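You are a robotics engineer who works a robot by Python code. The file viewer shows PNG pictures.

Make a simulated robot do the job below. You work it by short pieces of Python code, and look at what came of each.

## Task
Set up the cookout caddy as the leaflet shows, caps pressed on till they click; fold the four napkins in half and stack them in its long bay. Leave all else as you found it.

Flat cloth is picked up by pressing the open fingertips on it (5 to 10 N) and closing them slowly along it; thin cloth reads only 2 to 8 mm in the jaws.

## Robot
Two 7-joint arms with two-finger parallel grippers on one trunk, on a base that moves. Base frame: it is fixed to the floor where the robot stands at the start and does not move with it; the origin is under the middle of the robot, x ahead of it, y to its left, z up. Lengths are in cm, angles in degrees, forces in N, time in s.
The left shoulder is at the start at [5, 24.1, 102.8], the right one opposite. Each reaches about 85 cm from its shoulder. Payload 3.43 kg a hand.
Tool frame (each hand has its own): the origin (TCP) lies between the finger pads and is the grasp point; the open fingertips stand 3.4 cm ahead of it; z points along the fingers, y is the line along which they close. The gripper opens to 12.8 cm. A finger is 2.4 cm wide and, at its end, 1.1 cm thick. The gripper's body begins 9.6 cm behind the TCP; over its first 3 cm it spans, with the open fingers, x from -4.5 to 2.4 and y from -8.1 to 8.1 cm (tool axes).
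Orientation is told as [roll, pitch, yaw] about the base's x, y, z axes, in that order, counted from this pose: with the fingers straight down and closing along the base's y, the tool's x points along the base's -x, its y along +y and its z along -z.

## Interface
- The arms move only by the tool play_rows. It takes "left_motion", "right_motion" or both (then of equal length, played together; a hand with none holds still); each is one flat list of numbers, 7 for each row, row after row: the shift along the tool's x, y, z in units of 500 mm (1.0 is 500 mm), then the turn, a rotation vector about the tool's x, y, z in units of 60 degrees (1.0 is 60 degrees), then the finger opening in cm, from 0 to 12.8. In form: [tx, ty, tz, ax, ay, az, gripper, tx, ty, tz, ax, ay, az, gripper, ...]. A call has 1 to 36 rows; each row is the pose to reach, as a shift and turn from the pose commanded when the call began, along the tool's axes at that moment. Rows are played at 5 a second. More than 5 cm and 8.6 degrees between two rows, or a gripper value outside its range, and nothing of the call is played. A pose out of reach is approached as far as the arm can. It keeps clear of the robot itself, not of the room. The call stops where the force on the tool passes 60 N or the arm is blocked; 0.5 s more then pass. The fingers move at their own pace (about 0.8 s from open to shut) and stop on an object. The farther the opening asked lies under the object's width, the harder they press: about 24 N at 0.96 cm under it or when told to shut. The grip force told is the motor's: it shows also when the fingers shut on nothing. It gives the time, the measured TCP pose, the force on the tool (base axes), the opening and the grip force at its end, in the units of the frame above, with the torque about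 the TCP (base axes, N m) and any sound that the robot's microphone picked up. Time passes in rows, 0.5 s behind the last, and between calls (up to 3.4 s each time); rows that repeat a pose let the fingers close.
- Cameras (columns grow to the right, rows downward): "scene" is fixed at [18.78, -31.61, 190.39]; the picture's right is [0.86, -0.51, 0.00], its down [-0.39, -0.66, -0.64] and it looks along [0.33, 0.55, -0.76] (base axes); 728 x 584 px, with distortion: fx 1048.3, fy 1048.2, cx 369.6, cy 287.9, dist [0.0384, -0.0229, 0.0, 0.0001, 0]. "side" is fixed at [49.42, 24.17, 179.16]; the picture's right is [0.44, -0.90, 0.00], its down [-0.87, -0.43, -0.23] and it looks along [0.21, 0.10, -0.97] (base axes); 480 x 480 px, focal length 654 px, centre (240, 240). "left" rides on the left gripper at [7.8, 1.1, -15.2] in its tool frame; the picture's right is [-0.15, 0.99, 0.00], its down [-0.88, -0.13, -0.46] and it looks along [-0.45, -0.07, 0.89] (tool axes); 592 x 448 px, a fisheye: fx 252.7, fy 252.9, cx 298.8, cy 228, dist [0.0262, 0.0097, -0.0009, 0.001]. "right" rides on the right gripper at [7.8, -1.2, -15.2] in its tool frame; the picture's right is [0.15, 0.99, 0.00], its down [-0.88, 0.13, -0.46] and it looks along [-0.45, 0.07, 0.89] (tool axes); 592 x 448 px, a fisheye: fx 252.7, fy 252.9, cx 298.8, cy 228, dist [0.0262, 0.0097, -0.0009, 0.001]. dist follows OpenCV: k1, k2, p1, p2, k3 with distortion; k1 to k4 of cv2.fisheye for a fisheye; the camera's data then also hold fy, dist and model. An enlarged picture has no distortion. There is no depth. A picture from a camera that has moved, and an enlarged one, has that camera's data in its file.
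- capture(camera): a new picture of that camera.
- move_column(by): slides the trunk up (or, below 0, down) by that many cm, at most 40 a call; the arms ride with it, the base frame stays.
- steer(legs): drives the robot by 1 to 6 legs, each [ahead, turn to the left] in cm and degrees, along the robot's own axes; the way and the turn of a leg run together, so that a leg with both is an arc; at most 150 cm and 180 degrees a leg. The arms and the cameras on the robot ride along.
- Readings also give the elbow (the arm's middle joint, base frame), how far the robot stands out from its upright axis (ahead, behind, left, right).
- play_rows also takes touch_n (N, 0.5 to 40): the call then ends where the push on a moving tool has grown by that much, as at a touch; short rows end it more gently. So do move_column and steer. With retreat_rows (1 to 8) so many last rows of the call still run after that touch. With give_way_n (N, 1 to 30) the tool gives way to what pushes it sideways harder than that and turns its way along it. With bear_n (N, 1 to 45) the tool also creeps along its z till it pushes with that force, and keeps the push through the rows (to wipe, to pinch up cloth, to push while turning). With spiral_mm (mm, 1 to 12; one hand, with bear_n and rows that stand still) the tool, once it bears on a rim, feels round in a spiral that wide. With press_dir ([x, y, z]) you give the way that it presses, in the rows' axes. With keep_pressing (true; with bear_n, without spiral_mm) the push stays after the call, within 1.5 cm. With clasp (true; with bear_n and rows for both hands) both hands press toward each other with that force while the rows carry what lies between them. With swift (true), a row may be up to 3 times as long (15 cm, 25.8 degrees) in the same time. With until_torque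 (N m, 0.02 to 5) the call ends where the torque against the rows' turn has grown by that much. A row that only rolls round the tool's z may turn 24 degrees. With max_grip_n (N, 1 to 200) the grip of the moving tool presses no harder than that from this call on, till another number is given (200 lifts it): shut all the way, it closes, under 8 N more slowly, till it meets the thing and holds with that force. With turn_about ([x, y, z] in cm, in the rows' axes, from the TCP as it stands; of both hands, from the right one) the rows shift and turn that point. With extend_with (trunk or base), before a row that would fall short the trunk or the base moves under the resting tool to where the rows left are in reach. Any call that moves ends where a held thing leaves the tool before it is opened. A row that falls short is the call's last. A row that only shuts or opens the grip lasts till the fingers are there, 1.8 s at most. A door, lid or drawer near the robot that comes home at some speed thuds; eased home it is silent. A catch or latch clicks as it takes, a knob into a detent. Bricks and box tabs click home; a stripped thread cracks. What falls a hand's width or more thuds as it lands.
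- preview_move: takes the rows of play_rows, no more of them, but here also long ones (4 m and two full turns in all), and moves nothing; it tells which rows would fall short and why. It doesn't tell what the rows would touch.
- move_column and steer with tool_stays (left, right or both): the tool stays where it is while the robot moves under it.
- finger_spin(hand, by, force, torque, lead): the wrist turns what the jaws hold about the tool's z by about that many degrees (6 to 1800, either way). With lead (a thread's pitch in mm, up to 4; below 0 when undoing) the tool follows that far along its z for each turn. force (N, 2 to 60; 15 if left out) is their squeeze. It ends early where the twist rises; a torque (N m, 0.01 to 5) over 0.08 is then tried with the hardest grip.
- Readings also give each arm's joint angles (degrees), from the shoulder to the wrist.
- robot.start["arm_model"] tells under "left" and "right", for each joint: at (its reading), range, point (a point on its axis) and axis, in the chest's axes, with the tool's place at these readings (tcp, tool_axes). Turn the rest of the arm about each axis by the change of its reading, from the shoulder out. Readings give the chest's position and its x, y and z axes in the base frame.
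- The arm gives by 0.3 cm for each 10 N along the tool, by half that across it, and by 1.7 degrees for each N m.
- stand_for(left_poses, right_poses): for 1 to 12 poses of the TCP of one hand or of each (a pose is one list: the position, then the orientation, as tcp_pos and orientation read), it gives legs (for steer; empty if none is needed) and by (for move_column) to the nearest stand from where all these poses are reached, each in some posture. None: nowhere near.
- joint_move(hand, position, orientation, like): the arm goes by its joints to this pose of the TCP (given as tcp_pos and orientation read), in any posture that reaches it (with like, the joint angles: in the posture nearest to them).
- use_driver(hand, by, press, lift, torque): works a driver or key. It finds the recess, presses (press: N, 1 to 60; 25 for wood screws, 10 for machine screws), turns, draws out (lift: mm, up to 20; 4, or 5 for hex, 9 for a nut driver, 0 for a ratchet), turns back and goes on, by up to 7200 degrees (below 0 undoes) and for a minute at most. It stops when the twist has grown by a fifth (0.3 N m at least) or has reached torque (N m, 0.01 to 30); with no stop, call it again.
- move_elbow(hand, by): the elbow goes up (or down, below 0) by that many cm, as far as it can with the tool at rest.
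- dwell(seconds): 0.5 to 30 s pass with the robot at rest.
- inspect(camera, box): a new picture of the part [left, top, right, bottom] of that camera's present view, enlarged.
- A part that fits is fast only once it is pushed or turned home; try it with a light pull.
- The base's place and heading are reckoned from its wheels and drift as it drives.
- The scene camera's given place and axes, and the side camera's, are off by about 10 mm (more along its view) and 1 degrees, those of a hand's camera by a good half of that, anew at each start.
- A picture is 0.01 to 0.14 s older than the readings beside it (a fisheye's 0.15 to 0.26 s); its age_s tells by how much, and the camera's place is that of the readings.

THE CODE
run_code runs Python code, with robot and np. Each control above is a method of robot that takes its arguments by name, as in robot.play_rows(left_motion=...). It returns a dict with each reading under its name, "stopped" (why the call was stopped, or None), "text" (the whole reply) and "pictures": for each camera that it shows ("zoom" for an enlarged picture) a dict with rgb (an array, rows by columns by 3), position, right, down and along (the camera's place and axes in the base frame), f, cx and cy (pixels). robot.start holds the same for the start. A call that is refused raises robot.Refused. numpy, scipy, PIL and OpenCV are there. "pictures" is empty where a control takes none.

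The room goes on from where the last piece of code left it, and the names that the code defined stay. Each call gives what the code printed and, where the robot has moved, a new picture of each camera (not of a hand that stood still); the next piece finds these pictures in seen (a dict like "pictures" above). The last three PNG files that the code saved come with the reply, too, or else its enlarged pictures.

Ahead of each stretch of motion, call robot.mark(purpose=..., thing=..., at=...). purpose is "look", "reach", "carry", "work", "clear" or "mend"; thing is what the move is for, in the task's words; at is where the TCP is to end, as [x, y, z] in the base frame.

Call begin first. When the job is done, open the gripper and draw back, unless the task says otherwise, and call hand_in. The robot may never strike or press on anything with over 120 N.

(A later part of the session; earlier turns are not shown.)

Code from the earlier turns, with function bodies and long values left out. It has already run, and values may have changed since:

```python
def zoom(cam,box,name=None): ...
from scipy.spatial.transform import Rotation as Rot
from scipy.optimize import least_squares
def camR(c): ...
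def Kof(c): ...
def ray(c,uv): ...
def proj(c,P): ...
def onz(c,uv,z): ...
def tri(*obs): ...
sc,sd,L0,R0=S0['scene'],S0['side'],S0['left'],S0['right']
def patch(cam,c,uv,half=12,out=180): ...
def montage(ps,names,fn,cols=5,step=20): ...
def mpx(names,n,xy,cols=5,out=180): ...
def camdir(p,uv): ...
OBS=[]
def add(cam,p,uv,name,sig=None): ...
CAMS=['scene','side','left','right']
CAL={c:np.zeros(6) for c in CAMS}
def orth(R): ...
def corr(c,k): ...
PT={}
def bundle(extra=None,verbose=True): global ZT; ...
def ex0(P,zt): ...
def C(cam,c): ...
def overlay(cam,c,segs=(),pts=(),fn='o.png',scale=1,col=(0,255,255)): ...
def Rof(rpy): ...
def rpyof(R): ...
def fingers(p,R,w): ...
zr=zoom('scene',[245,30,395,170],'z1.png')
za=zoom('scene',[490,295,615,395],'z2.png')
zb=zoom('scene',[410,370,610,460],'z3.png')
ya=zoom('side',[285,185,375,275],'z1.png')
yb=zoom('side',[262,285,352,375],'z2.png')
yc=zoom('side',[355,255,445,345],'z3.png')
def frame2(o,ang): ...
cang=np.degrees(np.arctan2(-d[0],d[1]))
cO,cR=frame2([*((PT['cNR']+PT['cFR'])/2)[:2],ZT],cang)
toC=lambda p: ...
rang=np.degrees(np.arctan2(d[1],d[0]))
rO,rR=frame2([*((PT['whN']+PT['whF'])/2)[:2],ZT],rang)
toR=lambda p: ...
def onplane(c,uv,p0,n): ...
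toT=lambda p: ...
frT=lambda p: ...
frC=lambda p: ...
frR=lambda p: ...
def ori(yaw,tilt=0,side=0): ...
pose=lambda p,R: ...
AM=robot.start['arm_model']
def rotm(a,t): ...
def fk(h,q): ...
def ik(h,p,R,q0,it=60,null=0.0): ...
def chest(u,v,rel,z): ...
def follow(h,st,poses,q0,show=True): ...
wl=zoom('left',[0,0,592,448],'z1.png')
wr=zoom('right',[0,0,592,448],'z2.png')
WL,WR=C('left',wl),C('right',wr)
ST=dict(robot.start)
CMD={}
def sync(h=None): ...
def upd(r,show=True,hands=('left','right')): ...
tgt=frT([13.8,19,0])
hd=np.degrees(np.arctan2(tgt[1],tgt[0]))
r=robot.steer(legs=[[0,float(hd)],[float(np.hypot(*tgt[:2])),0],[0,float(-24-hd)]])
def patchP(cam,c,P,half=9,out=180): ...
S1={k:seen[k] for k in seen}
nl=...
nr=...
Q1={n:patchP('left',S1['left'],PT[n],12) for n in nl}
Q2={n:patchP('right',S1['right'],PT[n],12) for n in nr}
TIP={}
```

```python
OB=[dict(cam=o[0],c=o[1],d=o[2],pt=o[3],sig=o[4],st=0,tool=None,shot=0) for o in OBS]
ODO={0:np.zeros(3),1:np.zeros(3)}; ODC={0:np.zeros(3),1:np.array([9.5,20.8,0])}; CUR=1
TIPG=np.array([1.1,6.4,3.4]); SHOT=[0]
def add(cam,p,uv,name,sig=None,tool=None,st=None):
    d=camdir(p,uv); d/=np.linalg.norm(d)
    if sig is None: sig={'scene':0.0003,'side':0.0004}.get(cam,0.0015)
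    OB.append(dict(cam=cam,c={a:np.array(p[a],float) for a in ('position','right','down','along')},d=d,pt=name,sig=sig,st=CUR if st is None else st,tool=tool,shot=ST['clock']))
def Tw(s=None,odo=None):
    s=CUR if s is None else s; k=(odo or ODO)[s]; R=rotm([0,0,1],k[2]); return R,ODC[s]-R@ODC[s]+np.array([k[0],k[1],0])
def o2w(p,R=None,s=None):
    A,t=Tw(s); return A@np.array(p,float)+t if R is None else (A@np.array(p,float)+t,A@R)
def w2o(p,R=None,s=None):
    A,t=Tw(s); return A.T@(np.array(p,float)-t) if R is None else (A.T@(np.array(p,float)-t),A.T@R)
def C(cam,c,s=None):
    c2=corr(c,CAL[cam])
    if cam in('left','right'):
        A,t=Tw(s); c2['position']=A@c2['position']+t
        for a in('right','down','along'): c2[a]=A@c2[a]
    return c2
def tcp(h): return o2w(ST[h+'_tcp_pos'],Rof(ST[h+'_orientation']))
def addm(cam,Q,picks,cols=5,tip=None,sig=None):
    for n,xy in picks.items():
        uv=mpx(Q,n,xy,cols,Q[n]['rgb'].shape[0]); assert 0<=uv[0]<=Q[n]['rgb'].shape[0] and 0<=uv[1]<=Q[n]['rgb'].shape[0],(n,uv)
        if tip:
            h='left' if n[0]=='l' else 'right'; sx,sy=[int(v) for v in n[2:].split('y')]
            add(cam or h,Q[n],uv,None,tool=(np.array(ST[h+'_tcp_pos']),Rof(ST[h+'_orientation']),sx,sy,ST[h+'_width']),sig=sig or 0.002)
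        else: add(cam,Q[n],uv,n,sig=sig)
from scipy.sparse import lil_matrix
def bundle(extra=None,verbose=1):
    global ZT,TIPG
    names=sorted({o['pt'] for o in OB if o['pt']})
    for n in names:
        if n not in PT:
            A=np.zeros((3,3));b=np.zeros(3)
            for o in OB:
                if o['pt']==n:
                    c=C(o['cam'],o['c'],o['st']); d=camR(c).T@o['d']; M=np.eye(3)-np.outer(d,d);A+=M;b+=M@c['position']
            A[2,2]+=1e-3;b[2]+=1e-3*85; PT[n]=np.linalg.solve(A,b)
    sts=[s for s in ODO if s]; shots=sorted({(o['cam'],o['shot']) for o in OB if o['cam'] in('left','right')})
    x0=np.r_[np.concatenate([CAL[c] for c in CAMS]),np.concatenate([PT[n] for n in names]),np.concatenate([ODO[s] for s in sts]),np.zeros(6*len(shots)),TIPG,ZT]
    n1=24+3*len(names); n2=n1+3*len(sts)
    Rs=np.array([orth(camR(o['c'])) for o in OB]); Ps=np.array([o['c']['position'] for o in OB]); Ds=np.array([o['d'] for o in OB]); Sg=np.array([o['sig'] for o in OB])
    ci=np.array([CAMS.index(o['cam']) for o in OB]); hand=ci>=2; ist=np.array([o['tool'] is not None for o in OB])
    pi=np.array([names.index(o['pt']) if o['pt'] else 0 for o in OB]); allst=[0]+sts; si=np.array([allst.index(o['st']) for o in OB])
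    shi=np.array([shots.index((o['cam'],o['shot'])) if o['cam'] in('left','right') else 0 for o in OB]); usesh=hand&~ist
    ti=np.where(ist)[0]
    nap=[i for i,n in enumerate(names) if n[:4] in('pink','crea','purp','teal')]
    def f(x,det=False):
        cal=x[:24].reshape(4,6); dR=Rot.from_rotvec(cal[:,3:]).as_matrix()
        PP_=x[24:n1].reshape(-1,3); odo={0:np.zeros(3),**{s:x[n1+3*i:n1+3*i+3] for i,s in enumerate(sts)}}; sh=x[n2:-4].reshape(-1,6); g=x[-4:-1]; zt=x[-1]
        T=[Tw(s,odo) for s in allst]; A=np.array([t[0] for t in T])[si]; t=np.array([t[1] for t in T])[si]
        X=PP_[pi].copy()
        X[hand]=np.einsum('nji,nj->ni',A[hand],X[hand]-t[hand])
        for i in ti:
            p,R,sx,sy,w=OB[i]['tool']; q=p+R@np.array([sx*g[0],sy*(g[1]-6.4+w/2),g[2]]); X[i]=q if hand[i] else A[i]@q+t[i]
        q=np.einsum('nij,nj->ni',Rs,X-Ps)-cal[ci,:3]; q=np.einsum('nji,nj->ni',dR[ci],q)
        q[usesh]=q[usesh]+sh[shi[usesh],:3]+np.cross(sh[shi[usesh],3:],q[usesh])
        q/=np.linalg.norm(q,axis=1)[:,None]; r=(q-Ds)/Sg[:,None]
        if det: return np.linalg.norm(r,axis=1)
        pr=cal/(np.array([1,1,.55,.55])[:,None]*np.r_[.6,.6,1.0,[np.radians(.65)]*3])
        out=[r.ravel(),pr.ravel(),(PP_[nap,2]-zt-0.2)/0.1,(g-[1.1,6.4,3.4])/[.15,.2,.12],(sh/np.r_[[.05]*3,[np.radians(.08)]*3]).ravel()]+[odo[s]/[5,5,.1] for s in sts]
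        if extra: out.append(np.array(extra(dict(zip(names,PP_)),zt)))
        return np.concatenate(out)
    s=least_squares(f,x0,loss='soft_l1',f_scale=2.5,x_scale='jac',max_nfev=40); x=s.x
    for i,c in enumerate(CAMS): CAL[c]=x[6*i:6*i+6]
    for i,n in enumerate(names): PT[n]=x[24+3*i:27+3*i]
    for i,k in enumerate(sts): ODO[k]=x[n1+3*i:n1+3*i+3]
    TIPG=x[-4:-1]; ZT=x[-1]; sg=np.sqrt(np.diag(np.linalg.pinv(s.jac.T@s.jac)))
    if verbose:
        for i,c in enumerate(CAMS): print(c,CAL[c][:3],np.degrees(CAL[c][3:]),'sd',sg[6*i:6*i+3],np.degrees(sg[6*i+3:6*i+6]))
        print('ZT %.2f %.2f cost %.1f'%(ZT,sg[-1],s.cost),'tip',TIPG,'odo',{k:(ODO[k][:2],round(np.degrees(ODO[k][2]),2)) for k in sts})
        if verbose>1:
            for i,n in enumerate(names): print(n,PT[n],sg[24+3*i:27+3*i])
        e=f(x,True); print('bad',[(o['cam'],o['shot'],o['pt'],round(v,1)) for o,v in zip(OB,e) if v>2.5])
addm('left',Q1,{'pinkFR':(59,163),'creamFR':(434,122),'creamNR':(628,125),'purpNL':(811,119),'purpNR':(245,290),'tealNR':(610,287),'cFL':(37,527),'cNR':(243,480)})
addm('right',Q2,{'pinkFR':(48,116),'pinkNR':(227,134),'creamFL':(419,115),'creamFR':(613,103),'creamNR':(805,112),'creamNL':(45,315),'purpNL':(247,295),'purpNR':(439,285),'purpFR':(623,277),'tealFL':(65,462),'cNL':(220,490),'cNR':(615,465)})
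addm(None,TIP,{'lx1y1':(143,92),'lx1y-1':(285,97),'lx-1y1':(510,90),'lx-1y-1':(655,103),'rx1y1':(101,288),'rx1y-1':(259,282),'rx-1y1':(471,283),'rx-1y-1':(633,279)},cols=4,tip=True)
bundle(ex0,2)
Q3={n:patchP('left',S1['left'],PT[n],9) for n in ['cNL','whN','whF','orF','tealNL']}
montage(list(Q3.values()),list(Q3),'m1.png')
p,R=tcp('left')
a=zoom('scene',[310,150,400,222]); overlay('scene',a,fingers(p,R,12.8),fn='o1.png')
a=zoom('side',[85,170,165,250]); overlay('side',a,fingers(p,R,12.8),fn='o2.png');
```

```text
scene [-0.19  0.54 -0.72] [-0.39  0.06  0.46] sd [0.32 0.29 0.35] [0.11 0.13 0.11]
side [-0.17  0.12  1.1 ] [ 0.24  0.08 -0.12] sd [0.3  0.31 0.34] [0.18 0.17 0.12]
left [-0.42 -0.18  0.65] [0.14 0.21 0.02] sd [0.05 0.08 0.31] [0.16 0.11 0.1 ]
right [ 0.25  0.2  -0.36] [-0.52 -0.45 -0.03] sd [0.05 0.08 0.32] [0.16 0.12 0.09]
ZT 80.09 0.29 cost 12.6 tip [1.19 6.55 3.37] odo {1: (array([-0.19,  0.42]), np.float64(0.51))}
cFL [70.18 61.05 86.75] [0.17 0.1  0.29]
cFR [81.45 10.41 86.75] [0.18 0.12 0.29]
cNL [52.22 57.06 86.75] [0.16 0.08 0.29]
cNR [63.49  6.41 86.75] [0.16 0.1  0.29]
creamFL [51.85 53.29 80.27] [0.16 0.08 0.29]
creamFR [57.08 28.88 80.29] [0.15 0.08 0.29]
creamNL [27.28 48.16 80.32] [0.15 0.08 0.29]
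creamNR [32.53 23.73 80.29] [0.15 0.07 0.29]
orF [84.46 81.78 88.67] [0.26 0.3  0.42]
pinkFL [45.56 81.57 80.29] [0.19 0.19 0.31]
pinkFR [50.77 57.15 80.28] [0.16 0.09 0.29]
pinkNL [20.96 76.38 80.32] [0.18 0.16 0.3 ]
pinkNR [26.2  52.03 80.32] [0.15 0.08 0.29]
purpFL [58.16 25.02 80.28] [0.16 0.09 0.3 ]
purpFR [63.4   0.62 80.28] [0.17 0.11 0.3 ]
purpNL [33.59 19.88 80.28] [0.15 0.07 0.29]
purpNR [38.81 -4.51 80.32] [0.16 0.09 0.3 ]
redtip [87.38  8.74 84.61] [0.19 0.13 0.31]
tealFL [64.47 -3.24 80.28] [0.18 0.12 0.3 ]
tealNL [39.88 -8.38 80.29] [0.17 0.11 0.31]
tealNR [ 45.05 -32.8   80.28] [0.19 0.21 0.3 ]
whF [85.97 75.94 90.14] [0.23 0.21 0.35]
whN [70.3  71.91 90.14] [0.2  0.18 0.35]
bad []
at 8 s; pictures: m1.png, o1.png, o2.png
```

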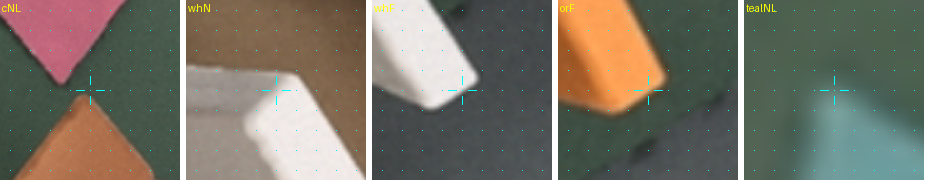

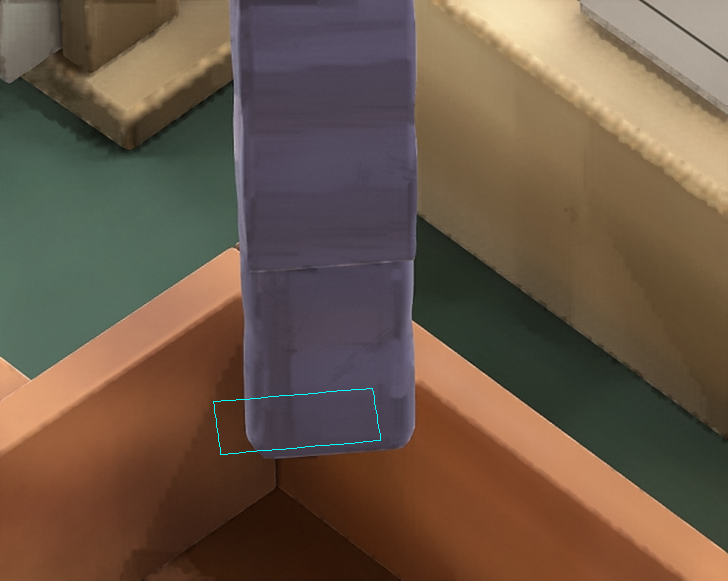

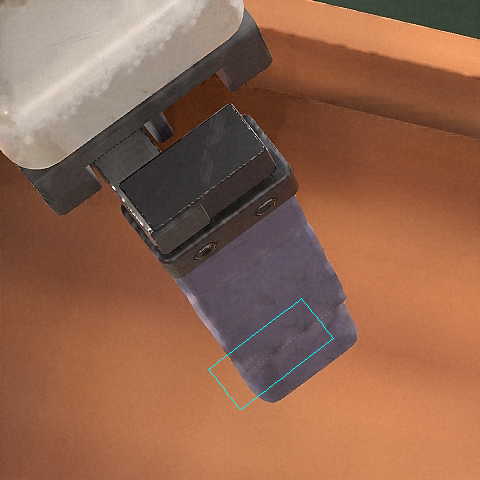

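```python
r=robot.capture(camera='left'); print(r['text']); c=r['pictures']['left']
print({k:v for k,v in c.items() if k!='rgb'}); print({k:v for k,v in S1['left'].items() if k!='rgb'}); print({k:v for k,v in Q1['cFL'].items() if k!='rgb'}); print({k:v for k,v in Q3['cNL'].items() if k!='rgb'})
for nm,cc,st in (('now',c,ST),('start',L0,robot.start)):
    p=np.array(st['left_tcp_pos']);R=Rof(st['left_orientation']); print(nm,R.T@(cc['position']-p),camR(cc)@R)
for nm,cc,st in (('now',Q2['cNL'],ST),('start',R0,robot.start)):
    p=np.array(st['right_tcp_pos']);R=Rof(st['right_orientation']); print(nm,R.T@(cc['position']-p),camR(cc)@R)
```

```text
taken
{'position': array([ 58.56,  55.17, 118.32]), 'right': array([0.55, 0.83, 0.  ]), 'down': array([ 0.74, -0.49,  0.45]), 'along': array([ 0.38, -0.25, -0.89]), 'f': 252.7, 'cx': 298.8, 'cy': 228.0, 'fy': 252.9, 'dist': array([ 0.03,  0.01, -0.  ,  0.  ]), 'model': 'fisheye', 'age_s': 0.254}
{'position': array([ 58.56,  55.17, 118.32]), 'right': array([0.55, 0.83, 0.  ]), 'down': array([ 0.74, -0.49,  0.45]), 'along': array([ 0.38, -0.25, -0.89]), 'f': 252.7, 'cx': 298.8, 'cy': 228.0, 'fy': 252.9, 'dist': array([ 0.03,  0.01, -0.  ,  0.  ]), 'model': 'fisheye', 'age_s': 0.254}
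{'position': array([ 58.56,  55.17, 118.32]), 'right': array([0.55, 0.83, 0.  ]), 'down': array([ 0.74, -0.49,  0.45]), 'along': array([ 0.38, -0.25, -0.89]), 'f': 1895.2499999999998, 'cx': np.float64(-638.470494568263), 'cy': np.float64(609.1849266635847), 's': 4.825484764542937}
{'position': array([ 58.56,  55.17, 118.32]), 'right': array([0.55, 0.83, 0.  ]), 'down': array([ 0.74, -0.49,  0.45]), 'along': array([ 0.38, -0.25, -0.89]), 'f': 2527.0000000000005, 'cx': np.float64(292.5586840156502), 'cy': np.float64(2002.3490958131117), 's': 4.673921646220815}
now [  7.8    1.21 -15.1 ] [[-0.14  0.99  0.  ]
 [-0.88 -0.13 -0.46]
 [-0.45 -0.07  0.89]]
start [  7.77   1.21 -15.12] [[-0.15  0.99 -0.  ]
 [-0.88 -0.13 -0.45]
 [-0.45 -0.07  0.89]]
now [  7.72  -1.22 -15.18] [[ 0.15  0.99 -0.  ]
 [-0.88  0.13 -0.45]
 [-0.45  0.07  0.89]]
start [  7.75  -1.22 -15.19] [[ 0.15  0.99 -0.  ]
 [-0.88  0.13 -0.45]
 [-0.45  0.07  0.89]]
at 8 s; pictures: none, as the robot has not moved
```

```python
from scipy.spatial.transform import Slerp
def dense(start,wps,blend):
    """start,wps: (p,R,g[,speed factor]); corners rounded by 'blend' cm; returns dense arrays"""
    W=[start]+list(wps); P=np.array([w[0] for w in W],float); G=np.array([w[2] for w in W],float)
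    RS=Rot.from_matrix([w[1] for w in W]); n=len(W)-1
    t=np.linspace(0,n,n*60+1); pos=np.array([np.interp(t,range(n+1),P[:,k]) for k in range(3)]).T
    rot=Slerp(range(n+1),RS)(t); g=np.interp(t,range(n+1),G)
    sp=np.array([(W[min(int(np.ceil(x-1e-9)) or 1,n)][3] if len(W[min(int(np.ceil(x-1e-9)) or 1,n)])>3 else 1.) for x in t])
    for i in range(1,n):
        la,lb=np.linalg.norm(P[i]-P[i-1]),np.linalg.norm(P[i+1]-P[i])
        if min(la,lb)<1e-3 or blend<=0: continue
        b=min(blend,.5*la,.5*lb); a0,a1=i-b/la,i+b/lb
        A=P[i]+(P[i-1]-P[i])*b/la; B=P[i]+(P[i+1]-P[i])*b/lb
        for k in np.where((t>a0)&(t<a1))[0]:
            u=.5*(t[k]-a0)/(i-a0) if t[k]<=i else .5+.5*(t[k]-i)/(a1-i)
            pos[k]=(1-u)**2*A+2*u*(1-u)*P[i]+u*u*B
    return pos,rot,g,sp
def timing(D,v,w):
    pos,rot,g,sp=D
    dp=np.linalg.norm(np.diff(pos,axis=0),axis=1); dr=np.degrees((rot[:-1].inv()*rot[1:]).magnitude())
    c=np.maximum(np.maximum(dp/v,dr/w),np.abs(np.diff(g))/6)/sp[1:]+1e-6
    return np.r_[0,np.cumsum(c)]
def ease(N):
    k=min(2.5,N/3); x=np.arange(N)+.5; s=np.minimum(1,np.minimum(x+.3,N-x+.3)/(k+.3)); return np.cumsum(s)/s.sum(),s.sum()
def rows_from(h,poses):
    p0,R0_,_=CMD[h]; out=[]
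    for p,R,g in poses:
        out+=[*(R0_.T@(p-p0)/50),*(np.degrees(Rot.from_matrix(R0_.T@R).as_rotvec())/60),min(12.8,max(0,g))]
    return [float(x) for x in out]
def plan(left=None,right=None,v=4.0,w=7.0,blend=4,hold=0,lock=False):
    H={h:x for h,x in(('left',left),('right',right)) if x}; D={};Tm={}
    for h,wps in H.items():
        ws=[(*w2o(x[0],x[1]),*x[2:]) for x in wps]
        D[h]=dense(tuple(CMD[h]),ws,blend); Tm[h]=timing(D[h],v,w)
    if lock:
        c=np.r_[0,np.cumsum(np.max([np.diff(t) for t in Tm.values()],axis=0))]; Tm={h:c for h in H}
    T=max(t[-1] for t in Tm.values()); N=1
    while ease(N)[1]<T: N+=1
    fr=ease(N)[0]; out={}
    for h in H:
        pos,rot,g,_=D[h]; idx=np.interp(fr*Tm[h][-1],Tm[h],np.arange(len(pos))); ar=np.arange(len(pos))
        Rm=Slerp(ar,rot)(np.clip(idx,0,len(pos)-1)).as_matrix()
        out[h]=[(np.array([np.interp(i,ar,pos[:,k]) for k in range(3)]),Rm[j],float(np.interp(i,ar,g))) for j,i in enumerate(idx)]
        out[h]+=[out[h][-1]]*hold
    return out
def play(pl,show=True,**kw):
    N=len(next(iter(pl.values()))); nch=(N+35)//36; sz=(N+nch-1)//nch
    for s in range(0,N,sz):
        r=robot.play_rows(**{h+'_motion':rows_from(h,pl[h][s:s+sz]) for h in pl},**kw)
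        upd(r,show and(s+sz>=N or bool(r['stopped'])),hands=list(pl))
        for h in pl:
            CMD[h]=list(pl[h][min(s+sz,N)-1])
            e=np.linalg.norm(CMD[h][0]-ST[h+'_tcp_pos'])
            if r['stopped'] or 'bear_n' in kw or 'give_way_n' in kw: sync(h)
            elif e>0.35: print('  !',h,'off by',np.array(ST[h+'_tcp_pos'])-CMD[h][0])
        if r['stopped']: break
    return r
def prev(pl):
    N=len(next(iter(pl.values()))); idx=sorted(set(np.linspace(0,N-1,min(N,36)).round().astype(int)))
    r=robot.preview_move(**{h+'_motion':rows_from(h,[pl[h][i] for i in idx]) for h in pl}); print('rows',N,'|',r['text']); return r
def mark(purpose,thing,at): robot.mark(purpose=purpose,thing=thing,at=[round(float(v),1) for v in w2o(at)])
def frames():
    global cO,cR,cang,rO,rR,rang
    d=(PT['cFL']-PT['cFR'])+(PT['cNL']-PT['cNR']); cang=np.degrees(np.arctan2(-d[0],d[1])); cO,cR=frame2([*((PT['cNR']+PT['cFR'])/2)[:2],ZT],cang)
    d=PT['whF']-PT['whN']; rang=np.degrees(np.arctan2(d[1],d[0])); rO,rR=frame2([*((PT['whN']+PT['whF'])/2)[:2],ZT],rang)
addm('left',Q3,{'cNL':(83,92),'whN':(270,98),'whF':(455,94),'orF':(640,96)})
bundle(ex0); frames(); print(cang,rang,toC(PT['cFL']),toR(PT['whF']),toR(PT['orF']))
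Rw=ori(rang,30)
pl=plan(left=[(frR([-9,-4,19]),ori(rang-12,20),5),(frR([-1.5,0,15.2]),Rw,3.6)],hold=1); prev(pl)
mark('reach','white divider',frR([0,0,8.6])); play(pl);
```

```text
scene [-0.21  0.54 -0.72] [-0.38  0.08  0.46] sd [0.31 0.27 0.35] [0.1  0.13 0.11]
side [-0.19  0.12  1.1 ] [ 0.25  0.09 -0.12] sd [0.29 0.28 0.34] [0.16 0.16 0.12]
left [-0.42 -0.18  0.65] [0.11 0.21 0.02] sd [0.04 0.08 0.31] [0.15 0.1  0.1 ]
right [ 0.25  0.2  -0.37] [-0.54 -0.46 -0.03] sd [0.05 0.08 0.32] [0.16 0.12 0.09]
ZT 80.10 0.29 cost 12.9 tip [1.19 6.55 3.37] odo {1: (array([-0.19,  0.43]), np.float64(0.51))}
bad []
12.546701876545322 14.450675674192816 [ 9.2  51.87  6.66] [ 8.08 -0.   10.07] [8.08 6.02 8.6 ]
rows 11 | every row is in reach
t 11.7 stopped: None
  left [77.36, 72.54, 95.32] [-0.1, -29.9, 14.1] F [0.2, -1.4, 0.0] M [-0.01, 0.04, 0.03] w 3.72 gf 0.2 q [14.8, 109.3, -17.7, 69.0, 101.0, -65.6, 14.7]
   ["left joints allow a turn about the tool's z of: [180.0, -160.0]"]
at 12 s; pictures: scene, left, side
```

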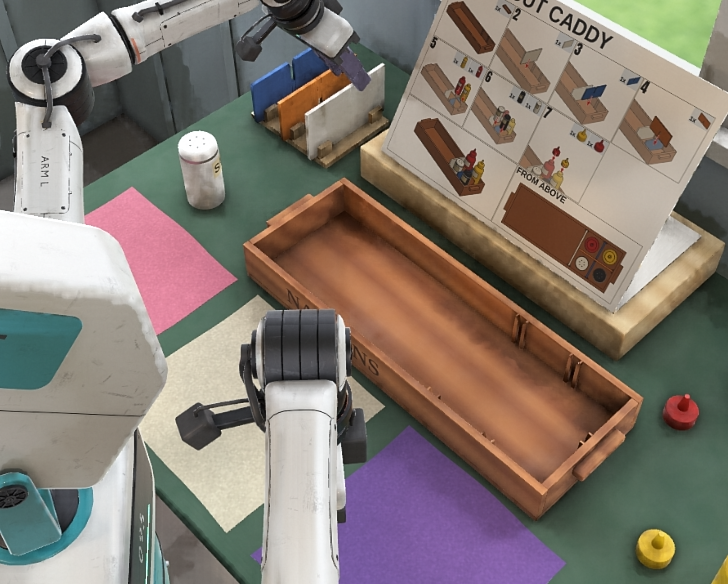

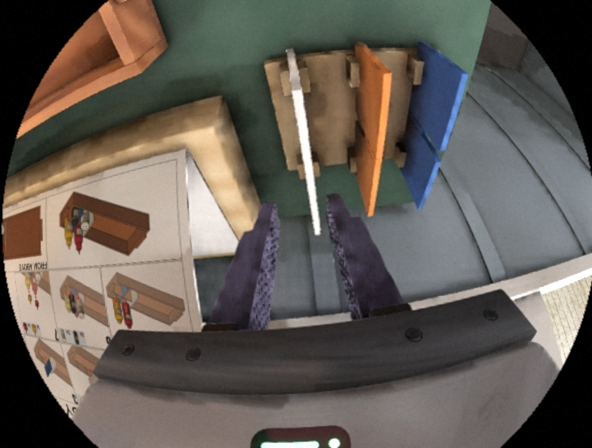

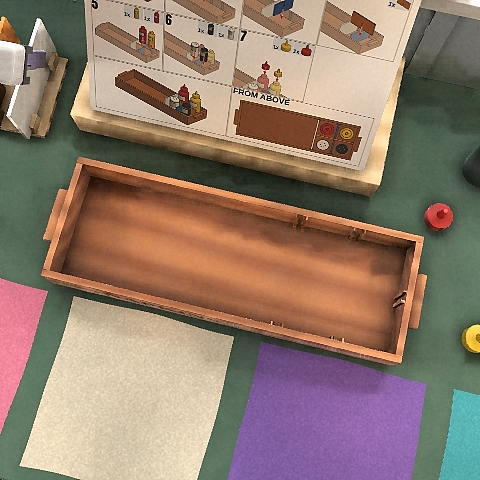

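```python
PT['orN']=frR([-8.05,6.02,8.6]);PT['blN']=frR([-8.05,12.04,8.6]);PT['blF']=frR([8.08,12.04,8.6])
S2=dict(seen)
Q={n:patchP('left',S2['left'],PT[n],14) for n in ['whN','whF','orN','orF','blN','blF','cFL']}
Qr={n:patchP('right',robot.capture(camera='right')['pictures']['right'],PT[n],12) for n in ['creamFR','creamNR','purpNR']}
montage(list(Q.values())+list(Qr.values()),list(Q)+list(Qr),'m1.png')
p,R=tcp('left')
a1=zoom('scene',[310,40,400,112]); overlay('scene',a1,fingers(p,R,3.72),fn='o1.png')
a2=zoom('side',[0,15,80,95]); overlay('side',a2,fingers(p,R,3.72),fn='o2.png');
```

```text
at 12 s; pictures: m1.png, o1.png, o2.png
```

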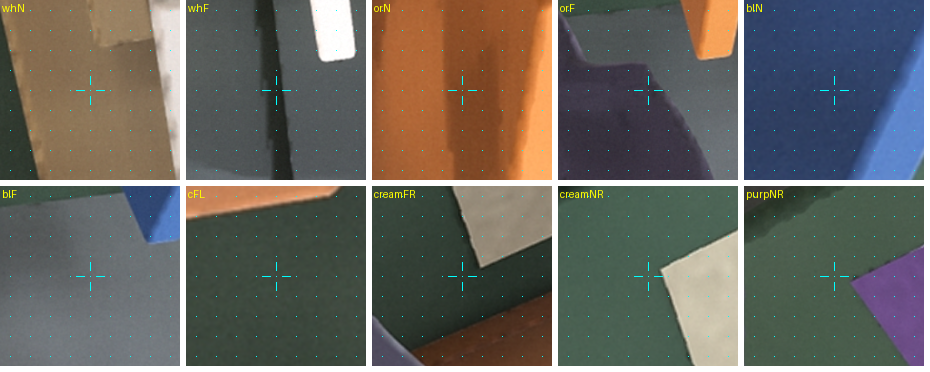

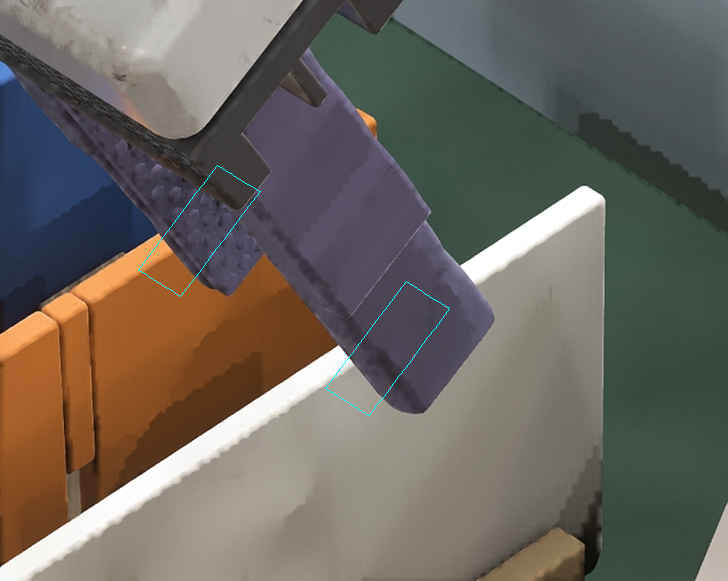

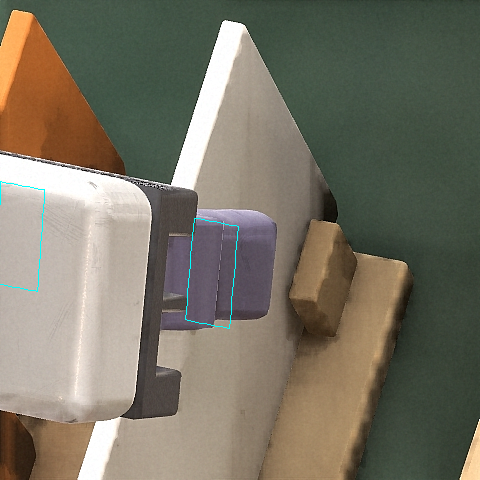

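```python
def newstand():
    global CUR
    k=max(ODO)+1; A,t=Tw(); c=np.array([*ST['chest position'][:2],0.]); ODC[k]=c; ODO[k]=np.r_[(A@c+t-c)[:2],ODO[CUR][2]]; CUR=k
newstand()
allQ={**Q,**Qr}
for n,xy,cam in (('whF',(339,59),'left'),('orF',(715,58),'left'),('creamFR',(480,268),'right'),('creamNR',(660,269),'right'),('purpNR',(850,282),'right')):
    add(cam,allQ[n],mpx(allQ,n,xy),n)
bundle(ex0,0); frames()
cur=lambda h:robot.capture(camera=h)['pictures'][h]
Q={n:patchP('left',S2['left'],PT[n],12) for n in ['whN','orN','blN','blF','cFL']}
cr_=cur('right'); Qr={n:patchP('right',cr_,PT[n],12) for n in ['pinkFR','pinkNR','creamFL','creamNL','purpNL','purpFR','tealFL','cNL','cNR']}
montage(list(Q.values())+list(Qr.values()),list(Q)+list(Qr),'m1.png')
p,R=tcp('left')
overlay('scene',a1,fingers(p,R,3.72),fn='o1.png');overlay('side',a2,fingers(p,R,3.72),fn='o2.png');
```

```text
at 12 s; pictures: m1.png, o1.png, o2.png
```

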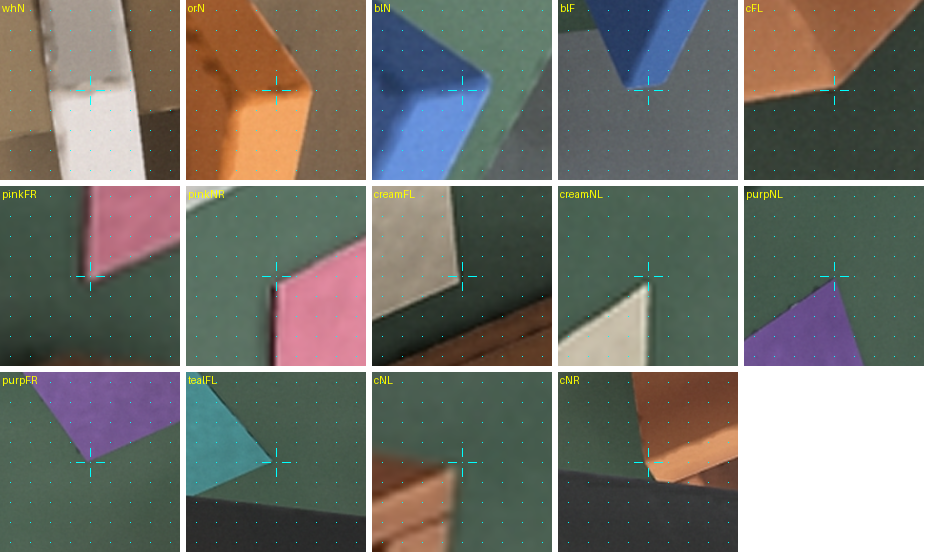

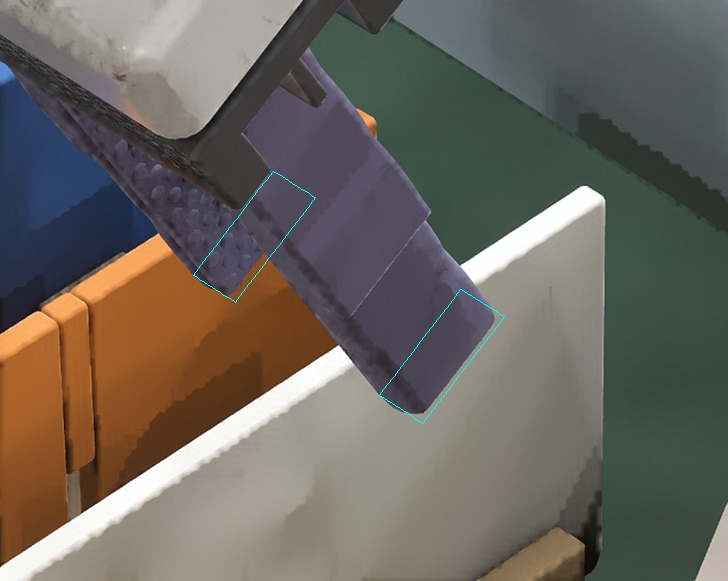

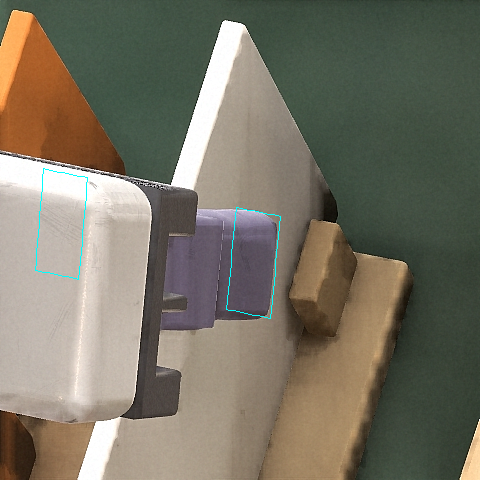

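```python
allQ={**Q,**Qr}
for n,xy in {'whN':(92,91),'orN':(277,95),'blN':(454,91),'blF':(647,85),'cFL':(838,87)}.items(): add('left',allQ[n],mpx(allQ,n,xy),n)
for n,xy in {'pinkFR':(89,279),'pinkNR':(277,284),'creamFL':(459,282),'creamNL':(649,282),'purpNL':(835,280),'purpFR':(89,461),'tealFL':(273,462),'cNL':(457,466),'cNR':(645,464)}.items(): add('right',allQ[n],mpx(allQ,n,xy),n)
for n,uv in {'orN':(193,303),'blN':(80,227),'blF':(398,31)}.items(): add('scene',zr,uv,n,sig=.0005,st=0)
def ex1(P,zt): return ex0(P,zt)+[(P['orN'][2]-P['orF'][2])/.05,(P['blN'][2]-P['blF'][2])/.05]
bundle(ex1); frames(); print(cang,rang,toC(PT['cFL']),[toR(PT[n]) for n in('whN','whF','orN','orF','blN','blF')])
p,R=tcp('left'); print('tcp in rack',toR(p),rpyof(R))
Rw=ori(rang,30); gW=frR([0,0,8.6])
pl=plan(left=[(frR([-.8,0,13.8]),Rw,3.6),(gW,Rw,3.6)],v=2.5,blend=1); play(pl)
def grip(h,g,n=3,**kw):
    hs=[h] if isinstance(h,str) else h
    return play({k:[(CMD[k][0],CMD[k][1],g)]*n for k in hs},**kw)
grip('left',0.0,n=2);
```

```text
scene [-0.09  0.58 -0.66] [-0.39  0.04  0.43] sd [0.29 0.24 0.19] [0.09 0.12 0.1 ]
side [-0.13  0.1   1.19] [ 0.25  0.07 -0.16] sd [0.27 0.25 0.16] [0.14 0.15 0.11]
left [-0.42 -0.2   0.76] [ 0.11  0.22 -0.01] sd [0.04 0.07 0.16] [0.14 0.1  0.09]
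right [ 0.24  0.17 -0.26] [-0.56 -0.43 -0.09] sd [0.05 0.07 0.17] [0.14 0.1  0.08]
ZT 79.98 0.18 cost 15.1 tip [1.18 6.52 3.39] odo {1: (array([-0.19,  0.46]), np.float64(0.51)), 2: (array([-0.13,  0.48]), np.float64(-0.17))}
bad []
12.588411288211216 14.507720906505648 [ 9.2  51.9   6.66] [array([-8.09,  0.  , 10.02]), array([ 8.09,  0.  , 10.01]), array([-8.03,  6.01,  8.6 ]), array([8.06, 6.  , 8.6 ]), array([-8.09, 11.97,  8.66]), array([ 7.99, 11.96,  8.65])]
tcp in rack [-1.07 -0.93 15.34] [ -0.1  -29.9   13.93]
t 13.0 stopped: None
  left [78.14, 73.68, 88.58] [-0.1, -30.0, 14.5] F [0.3, -2.2, 0.4] M [0.16, 0.05, 0.25] w 3.72 gf 0.0 q [17.4, 104.0, -25.7, 69.0, 97.7, -58.6, 15.4]
   ["left joints allow a turn about the tool's z of: [180.0, -160.0]"]
t 14.0 stopped: None
  left [78.15, 73.68, 88.58] [-0.1, -30.0, 14.5] F [0.3, -1.6, 0.0] M [0.08, 0.04, 0.18] w 0.55 gf 24.0 q [17.4, 104.0, -25.7, 69.1, 97.7, -58.6, 15.4]
   ["left joints allow a turn about the tool's z of: [180.0, -160.0]"]
at 14 s; pictures: scene, left, side
```

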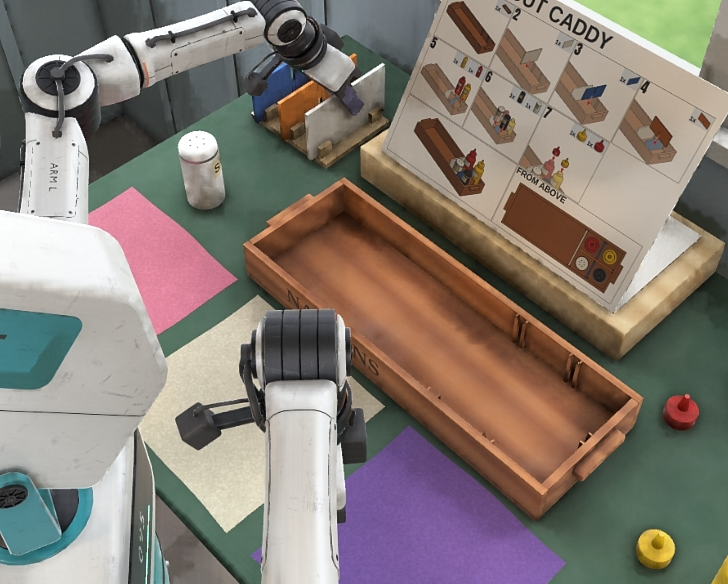

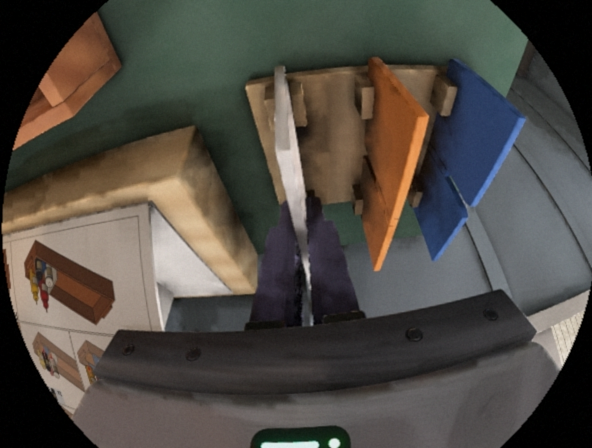

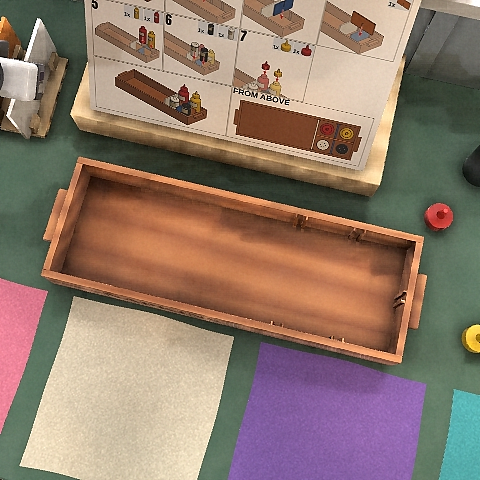

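```python
def platemodel(h,N,F,zb):
    p,R=tcp(h); N=np.array(N);F=np.array(F); pts=[N,F,np.r_[F[:2],ZT+zb],np.r_[N[:2],ZT+zb]]
    T=np.array([R.T@(q-p) for q in pts]); print('plate in tool',T); T[:,1]=0; return T
def platesegs(h,T,th=.6):
    p,R=tcp(h); s=[]
    for y in(-th/2,th/2):
        c=[p+R@(t+[0,y,0]) for t in T]; s+=[(c[i],c[(i+1)%4]) for i in range(4)]
    return s
TW=platemodel('left',PT['whN'],PT['whF'],1.05)
print('ribs',[ (n,toC(tri((C('scene',a),u),(C('side',b),v))[0])) for n,a,u,b,v in (('f1a',za,(160,115),ya,(62,162)),('f1b',za,(215,157),ya,(117,175)),('f2a',za,(471,345),ya,(372,235)),('f2b',za,(528,389),ya,(428,248)),('n1a',zb,(73,188),yb,(54,192)),('n1b',zb,(109,216),yb,(112,206)),('n2a',zb,(269,349),yb,(376,270)),('n2b',zb,(307,380),yb,(434,284)),('ea',zb,(651,354),yc,(259,192)),('eb',zb,(620,384),yc,(247,249)))])
G1,G2=17.77,9.16
Rg=ori(cang,30)
pl=plan(left=[(frR([0,0,12.5]),Rw,0,.6),(frR([0,0,18.5]),Rw,0),(frT([78,50,ZT+20]),Rw,0),(frC([0,G1+3,19]),Rg,0),(frC([0,G1,15.4]),Rg,0,.6)],hold=1); prev(pl)
mark('carry','white divider',frC([0,G1,8.8])); play(pl);
```

```text
plate in tool [[ 6.28 -0.   -5.26]
 [-7.72  0.06  2.83]
 [-3.24  0.07 10.59]
 [10.76  0.01  2.5 ]]
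ribs [('f1a', array([ 7.99, 18.54,  6.68])), ('f1b', array([ 8.02, 17.  ,  6.6 ])), ('f2a', array([7.98, 9.93, 6.73])), ('f2b', array([7.98, 8.39, 6.69])), ('n1a', array([-7.77, 18.55,  6.69])), ('n1b', array([-7.75, 16.98,  6.71])), ('n2a', array([-7.76,  9.95,  6.73])), ('n2b', array([-7.74,  8.38,  6.67])), ('ea', array([0.77, 1.45, 6.71])), ('eb', array([-0.78,  1.46,  6.65]))]
rows 21 | every row is in reach
t 18.4 stopped: None
  left [68.87, 25.44, 95.38] [0.1, -30.2, 12.9] F [1.7, -3.7, 0.9] M [0.38, 0.37, 0.07] w 0.55 gf 24.0 q [-41.4, 138.4, 51.4, 106.5, 92.0, -79.8, 93.1]
   ["left joints allow a turn about the tool's z of: [260.0, -80.0]"]
at 18 s; pictures: scene, left, side
```

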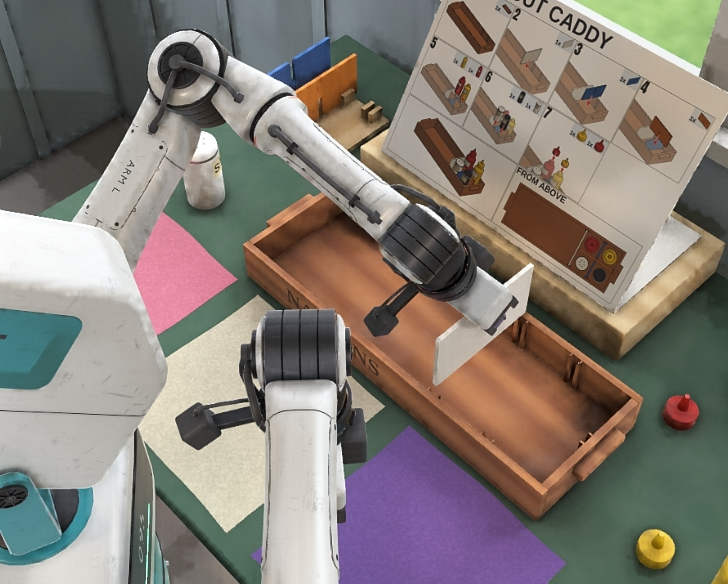

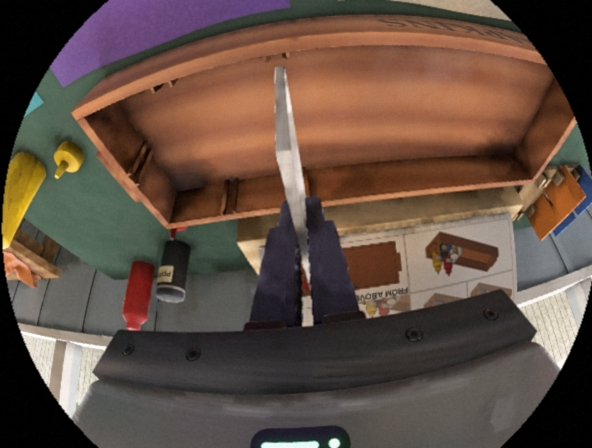

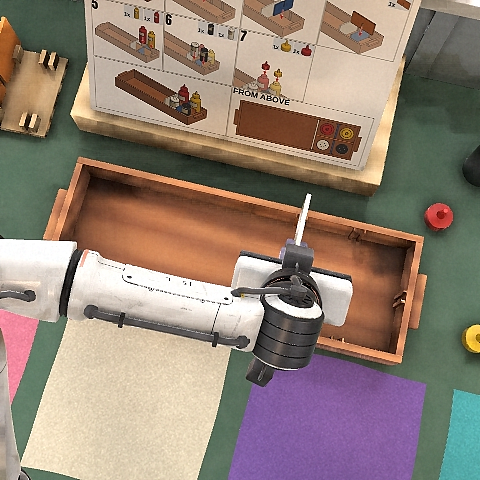

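```python
S3=dict(seen)
def caddysegs():
    s=[]
    for hx,y0,y1 in((9.2,0,51.9),(8.25,.95,50.95)):
        c=[frC([x,y,6.66]) for x,y in((-hx,y0),(hx,y0),(hx,y1),(-hx,y1))]; s+=[(c[i],c[(i+1)%4]) for i in range(4)]
    for g in(G1,G2):
        for sx in(-1,1):
            for dy in(-.78,.78): s.append((frC([sx*8.25,g+dy,6.66]),frC([sx*7.75,g+dy,6.66])))
    for dx in(-.78,.78): s.append((frC([dx,.95,6.66]),frC([dx,1.45,6.66])))
    return s
def zoomat(cam,P,half):
    c=robot.capture(camera=cam)['pictures'][cam]; u,v=proj(C(cam,c),P); H,W=c['rgb'].shape[:2]; k=W/H if cam=='scene' else 1
    return zoom(cam,[int(max(0,u-half*k)),int(max(0,v-half)),int(min(W,u+half*k)),int(min(H,v+half))])
sg=platesegs('left',TW)+caddysegs()
b1=zoomat('scene',frC([0,G1,10]),75); overlay('scene',b1,sg,fn='o1.png')
b2=zoomat('side',frC([7,G1,10]),40); overlay('side',b2,sg,fn='o2.png')
b3=zoomat('left',frC([-8,G1,7.5]),35); overlay('left',b3,sg,fn='o3.png');
p,R=tcp('left'); print([toC(p+R@t) for t in TW])
S3z=[zoom('left',[100,210,220,340]),zoom('left',[0,120,110,260])]
```

```text
[array([-7.99, 17.71, 16.79]), array([ 8.18, 17.76, 16.84]), array([ 8.22, 17.78,  7.88]), array([-7.96, 17.72,  7.82])]
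at 18 s; pictures: o1.png, o2.png, o3.png
```

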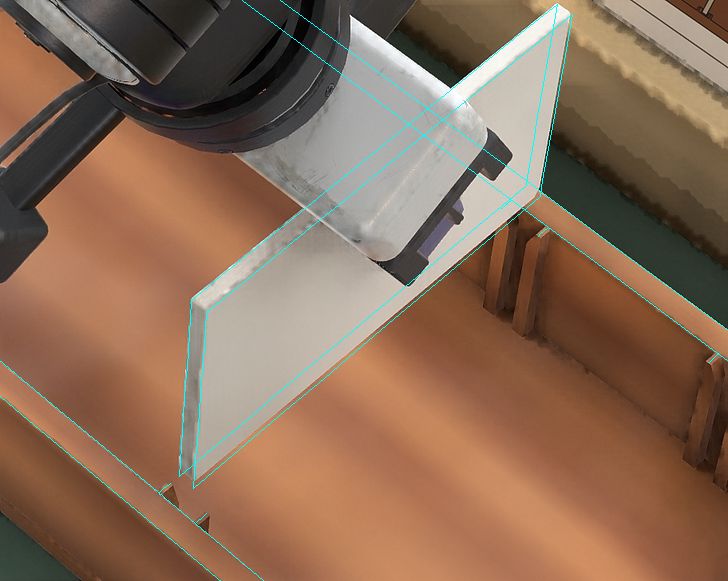

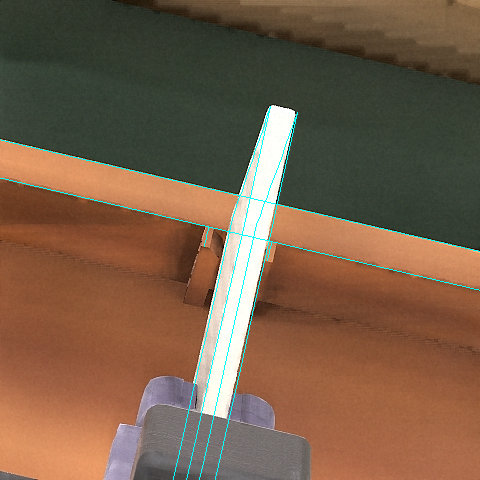

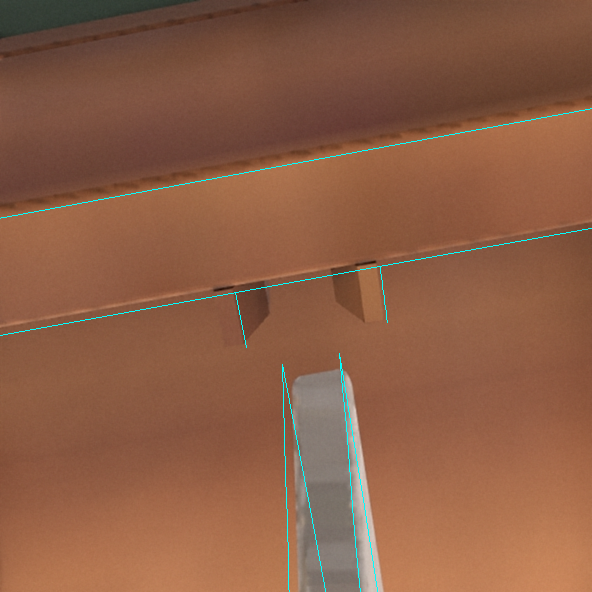

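```python
def shift(h,dw,g=None,sp=1.):
    p,R=o2w(CMD[h][0],CMD[h][1]); return (p+np.array(dw,float),R,CMD[h][2] if g is None else g,sp)
mark('work','white divider',frC([0,G1,8.8]))
pl=plan(left=[shift('left',cR@[-.08,0.0,-.8]),shift('left',cR@[-.08,0,-7.0])],v=.8,blend=0)
play(pl,touch_n=9)
p,R=tcp('left'); print([toC(p+R@t) for t in TW])
```

```text
t 21.8 stopped: None
  left [68.79, 25.35, 88.76] [0.0, -30.1, 12.8] F [0.6, -0.7, 7.4] M [-0.01, -0.01, -0.11] w 0.55 gf 23.6 q [-47.0, 138.7, 47.1, 110.4, 85.1, -73.2, 100.3]
   ["left joints allow a turn about the tool's z of: [270.0, -70.0]"]
  ! left off by [ 0.09 -0.09  0.38]
[array([-8.09, 17.66, 10.19]), array([ 8.09, 17.67, 10.2 ]), array([ 8.1 , 17.67,  1.24]), array([-8.07, 17.66,  1.22])]
at 22 s; pictures: scene, left, side
```

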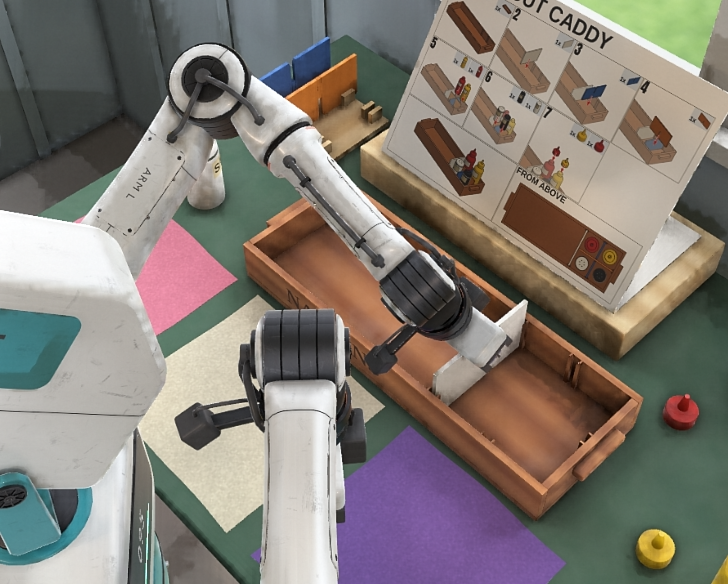

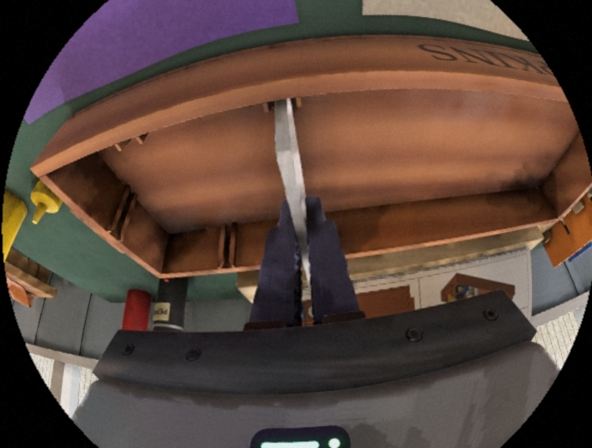

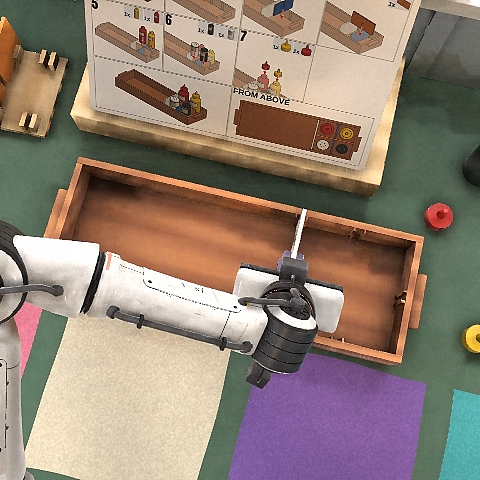

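```python
mark('clear','white divider',frC([0,G1,16]))
play(plan(left=[shift('left',[0,0,.3],g=3.6)],hold=1),show=False)
Rb=ori(rang-.1,30); gB=frR([-2.0,11.97,7.4])
pl=plan(left=[(frC([-.5,G1,13]),Rg,3.6,.7),(frC([-1,G1+1,18]),Rg,3.6),(frT([78,50,ZT+20]),Rb,3.6),(frR([-3.5,11.97,17]),Rb,3.6),(frR([-2.6,11.97,12.6]),Rb,3.6,.6),(gB,Rb,3.6,.5)],hold=0); prev(pl)
mark('reach','blue divider',gB); play(pl)
p,R=tcp('left'); print(toR(p))
Q={n:patchP('left',cur('left'),PT[n],12) for n in ['orN','orF','blN']}; montage(list(Q.values()),list(Q),'m1.png')
```

```text
rows 24 | every row is in reach
t 27.7 stopped: None
  left [73.23, 84.78, 87.34] [0.1, -29.9, 14.5] F [0.4, -3.0, -1.6] M [0.4, 0.07, 0.06] w 3.64 gf 0.1 q [-19.4, 78.0, 56.3, 54.6, 62.6, -81.7, -9.3]
   ["left joints allow a turn about the tool's z of: [160.0, -220.0]"]
[-1.97 11.96  7.36]
at 28 s; pictures: scene, left, side, m1.png
```

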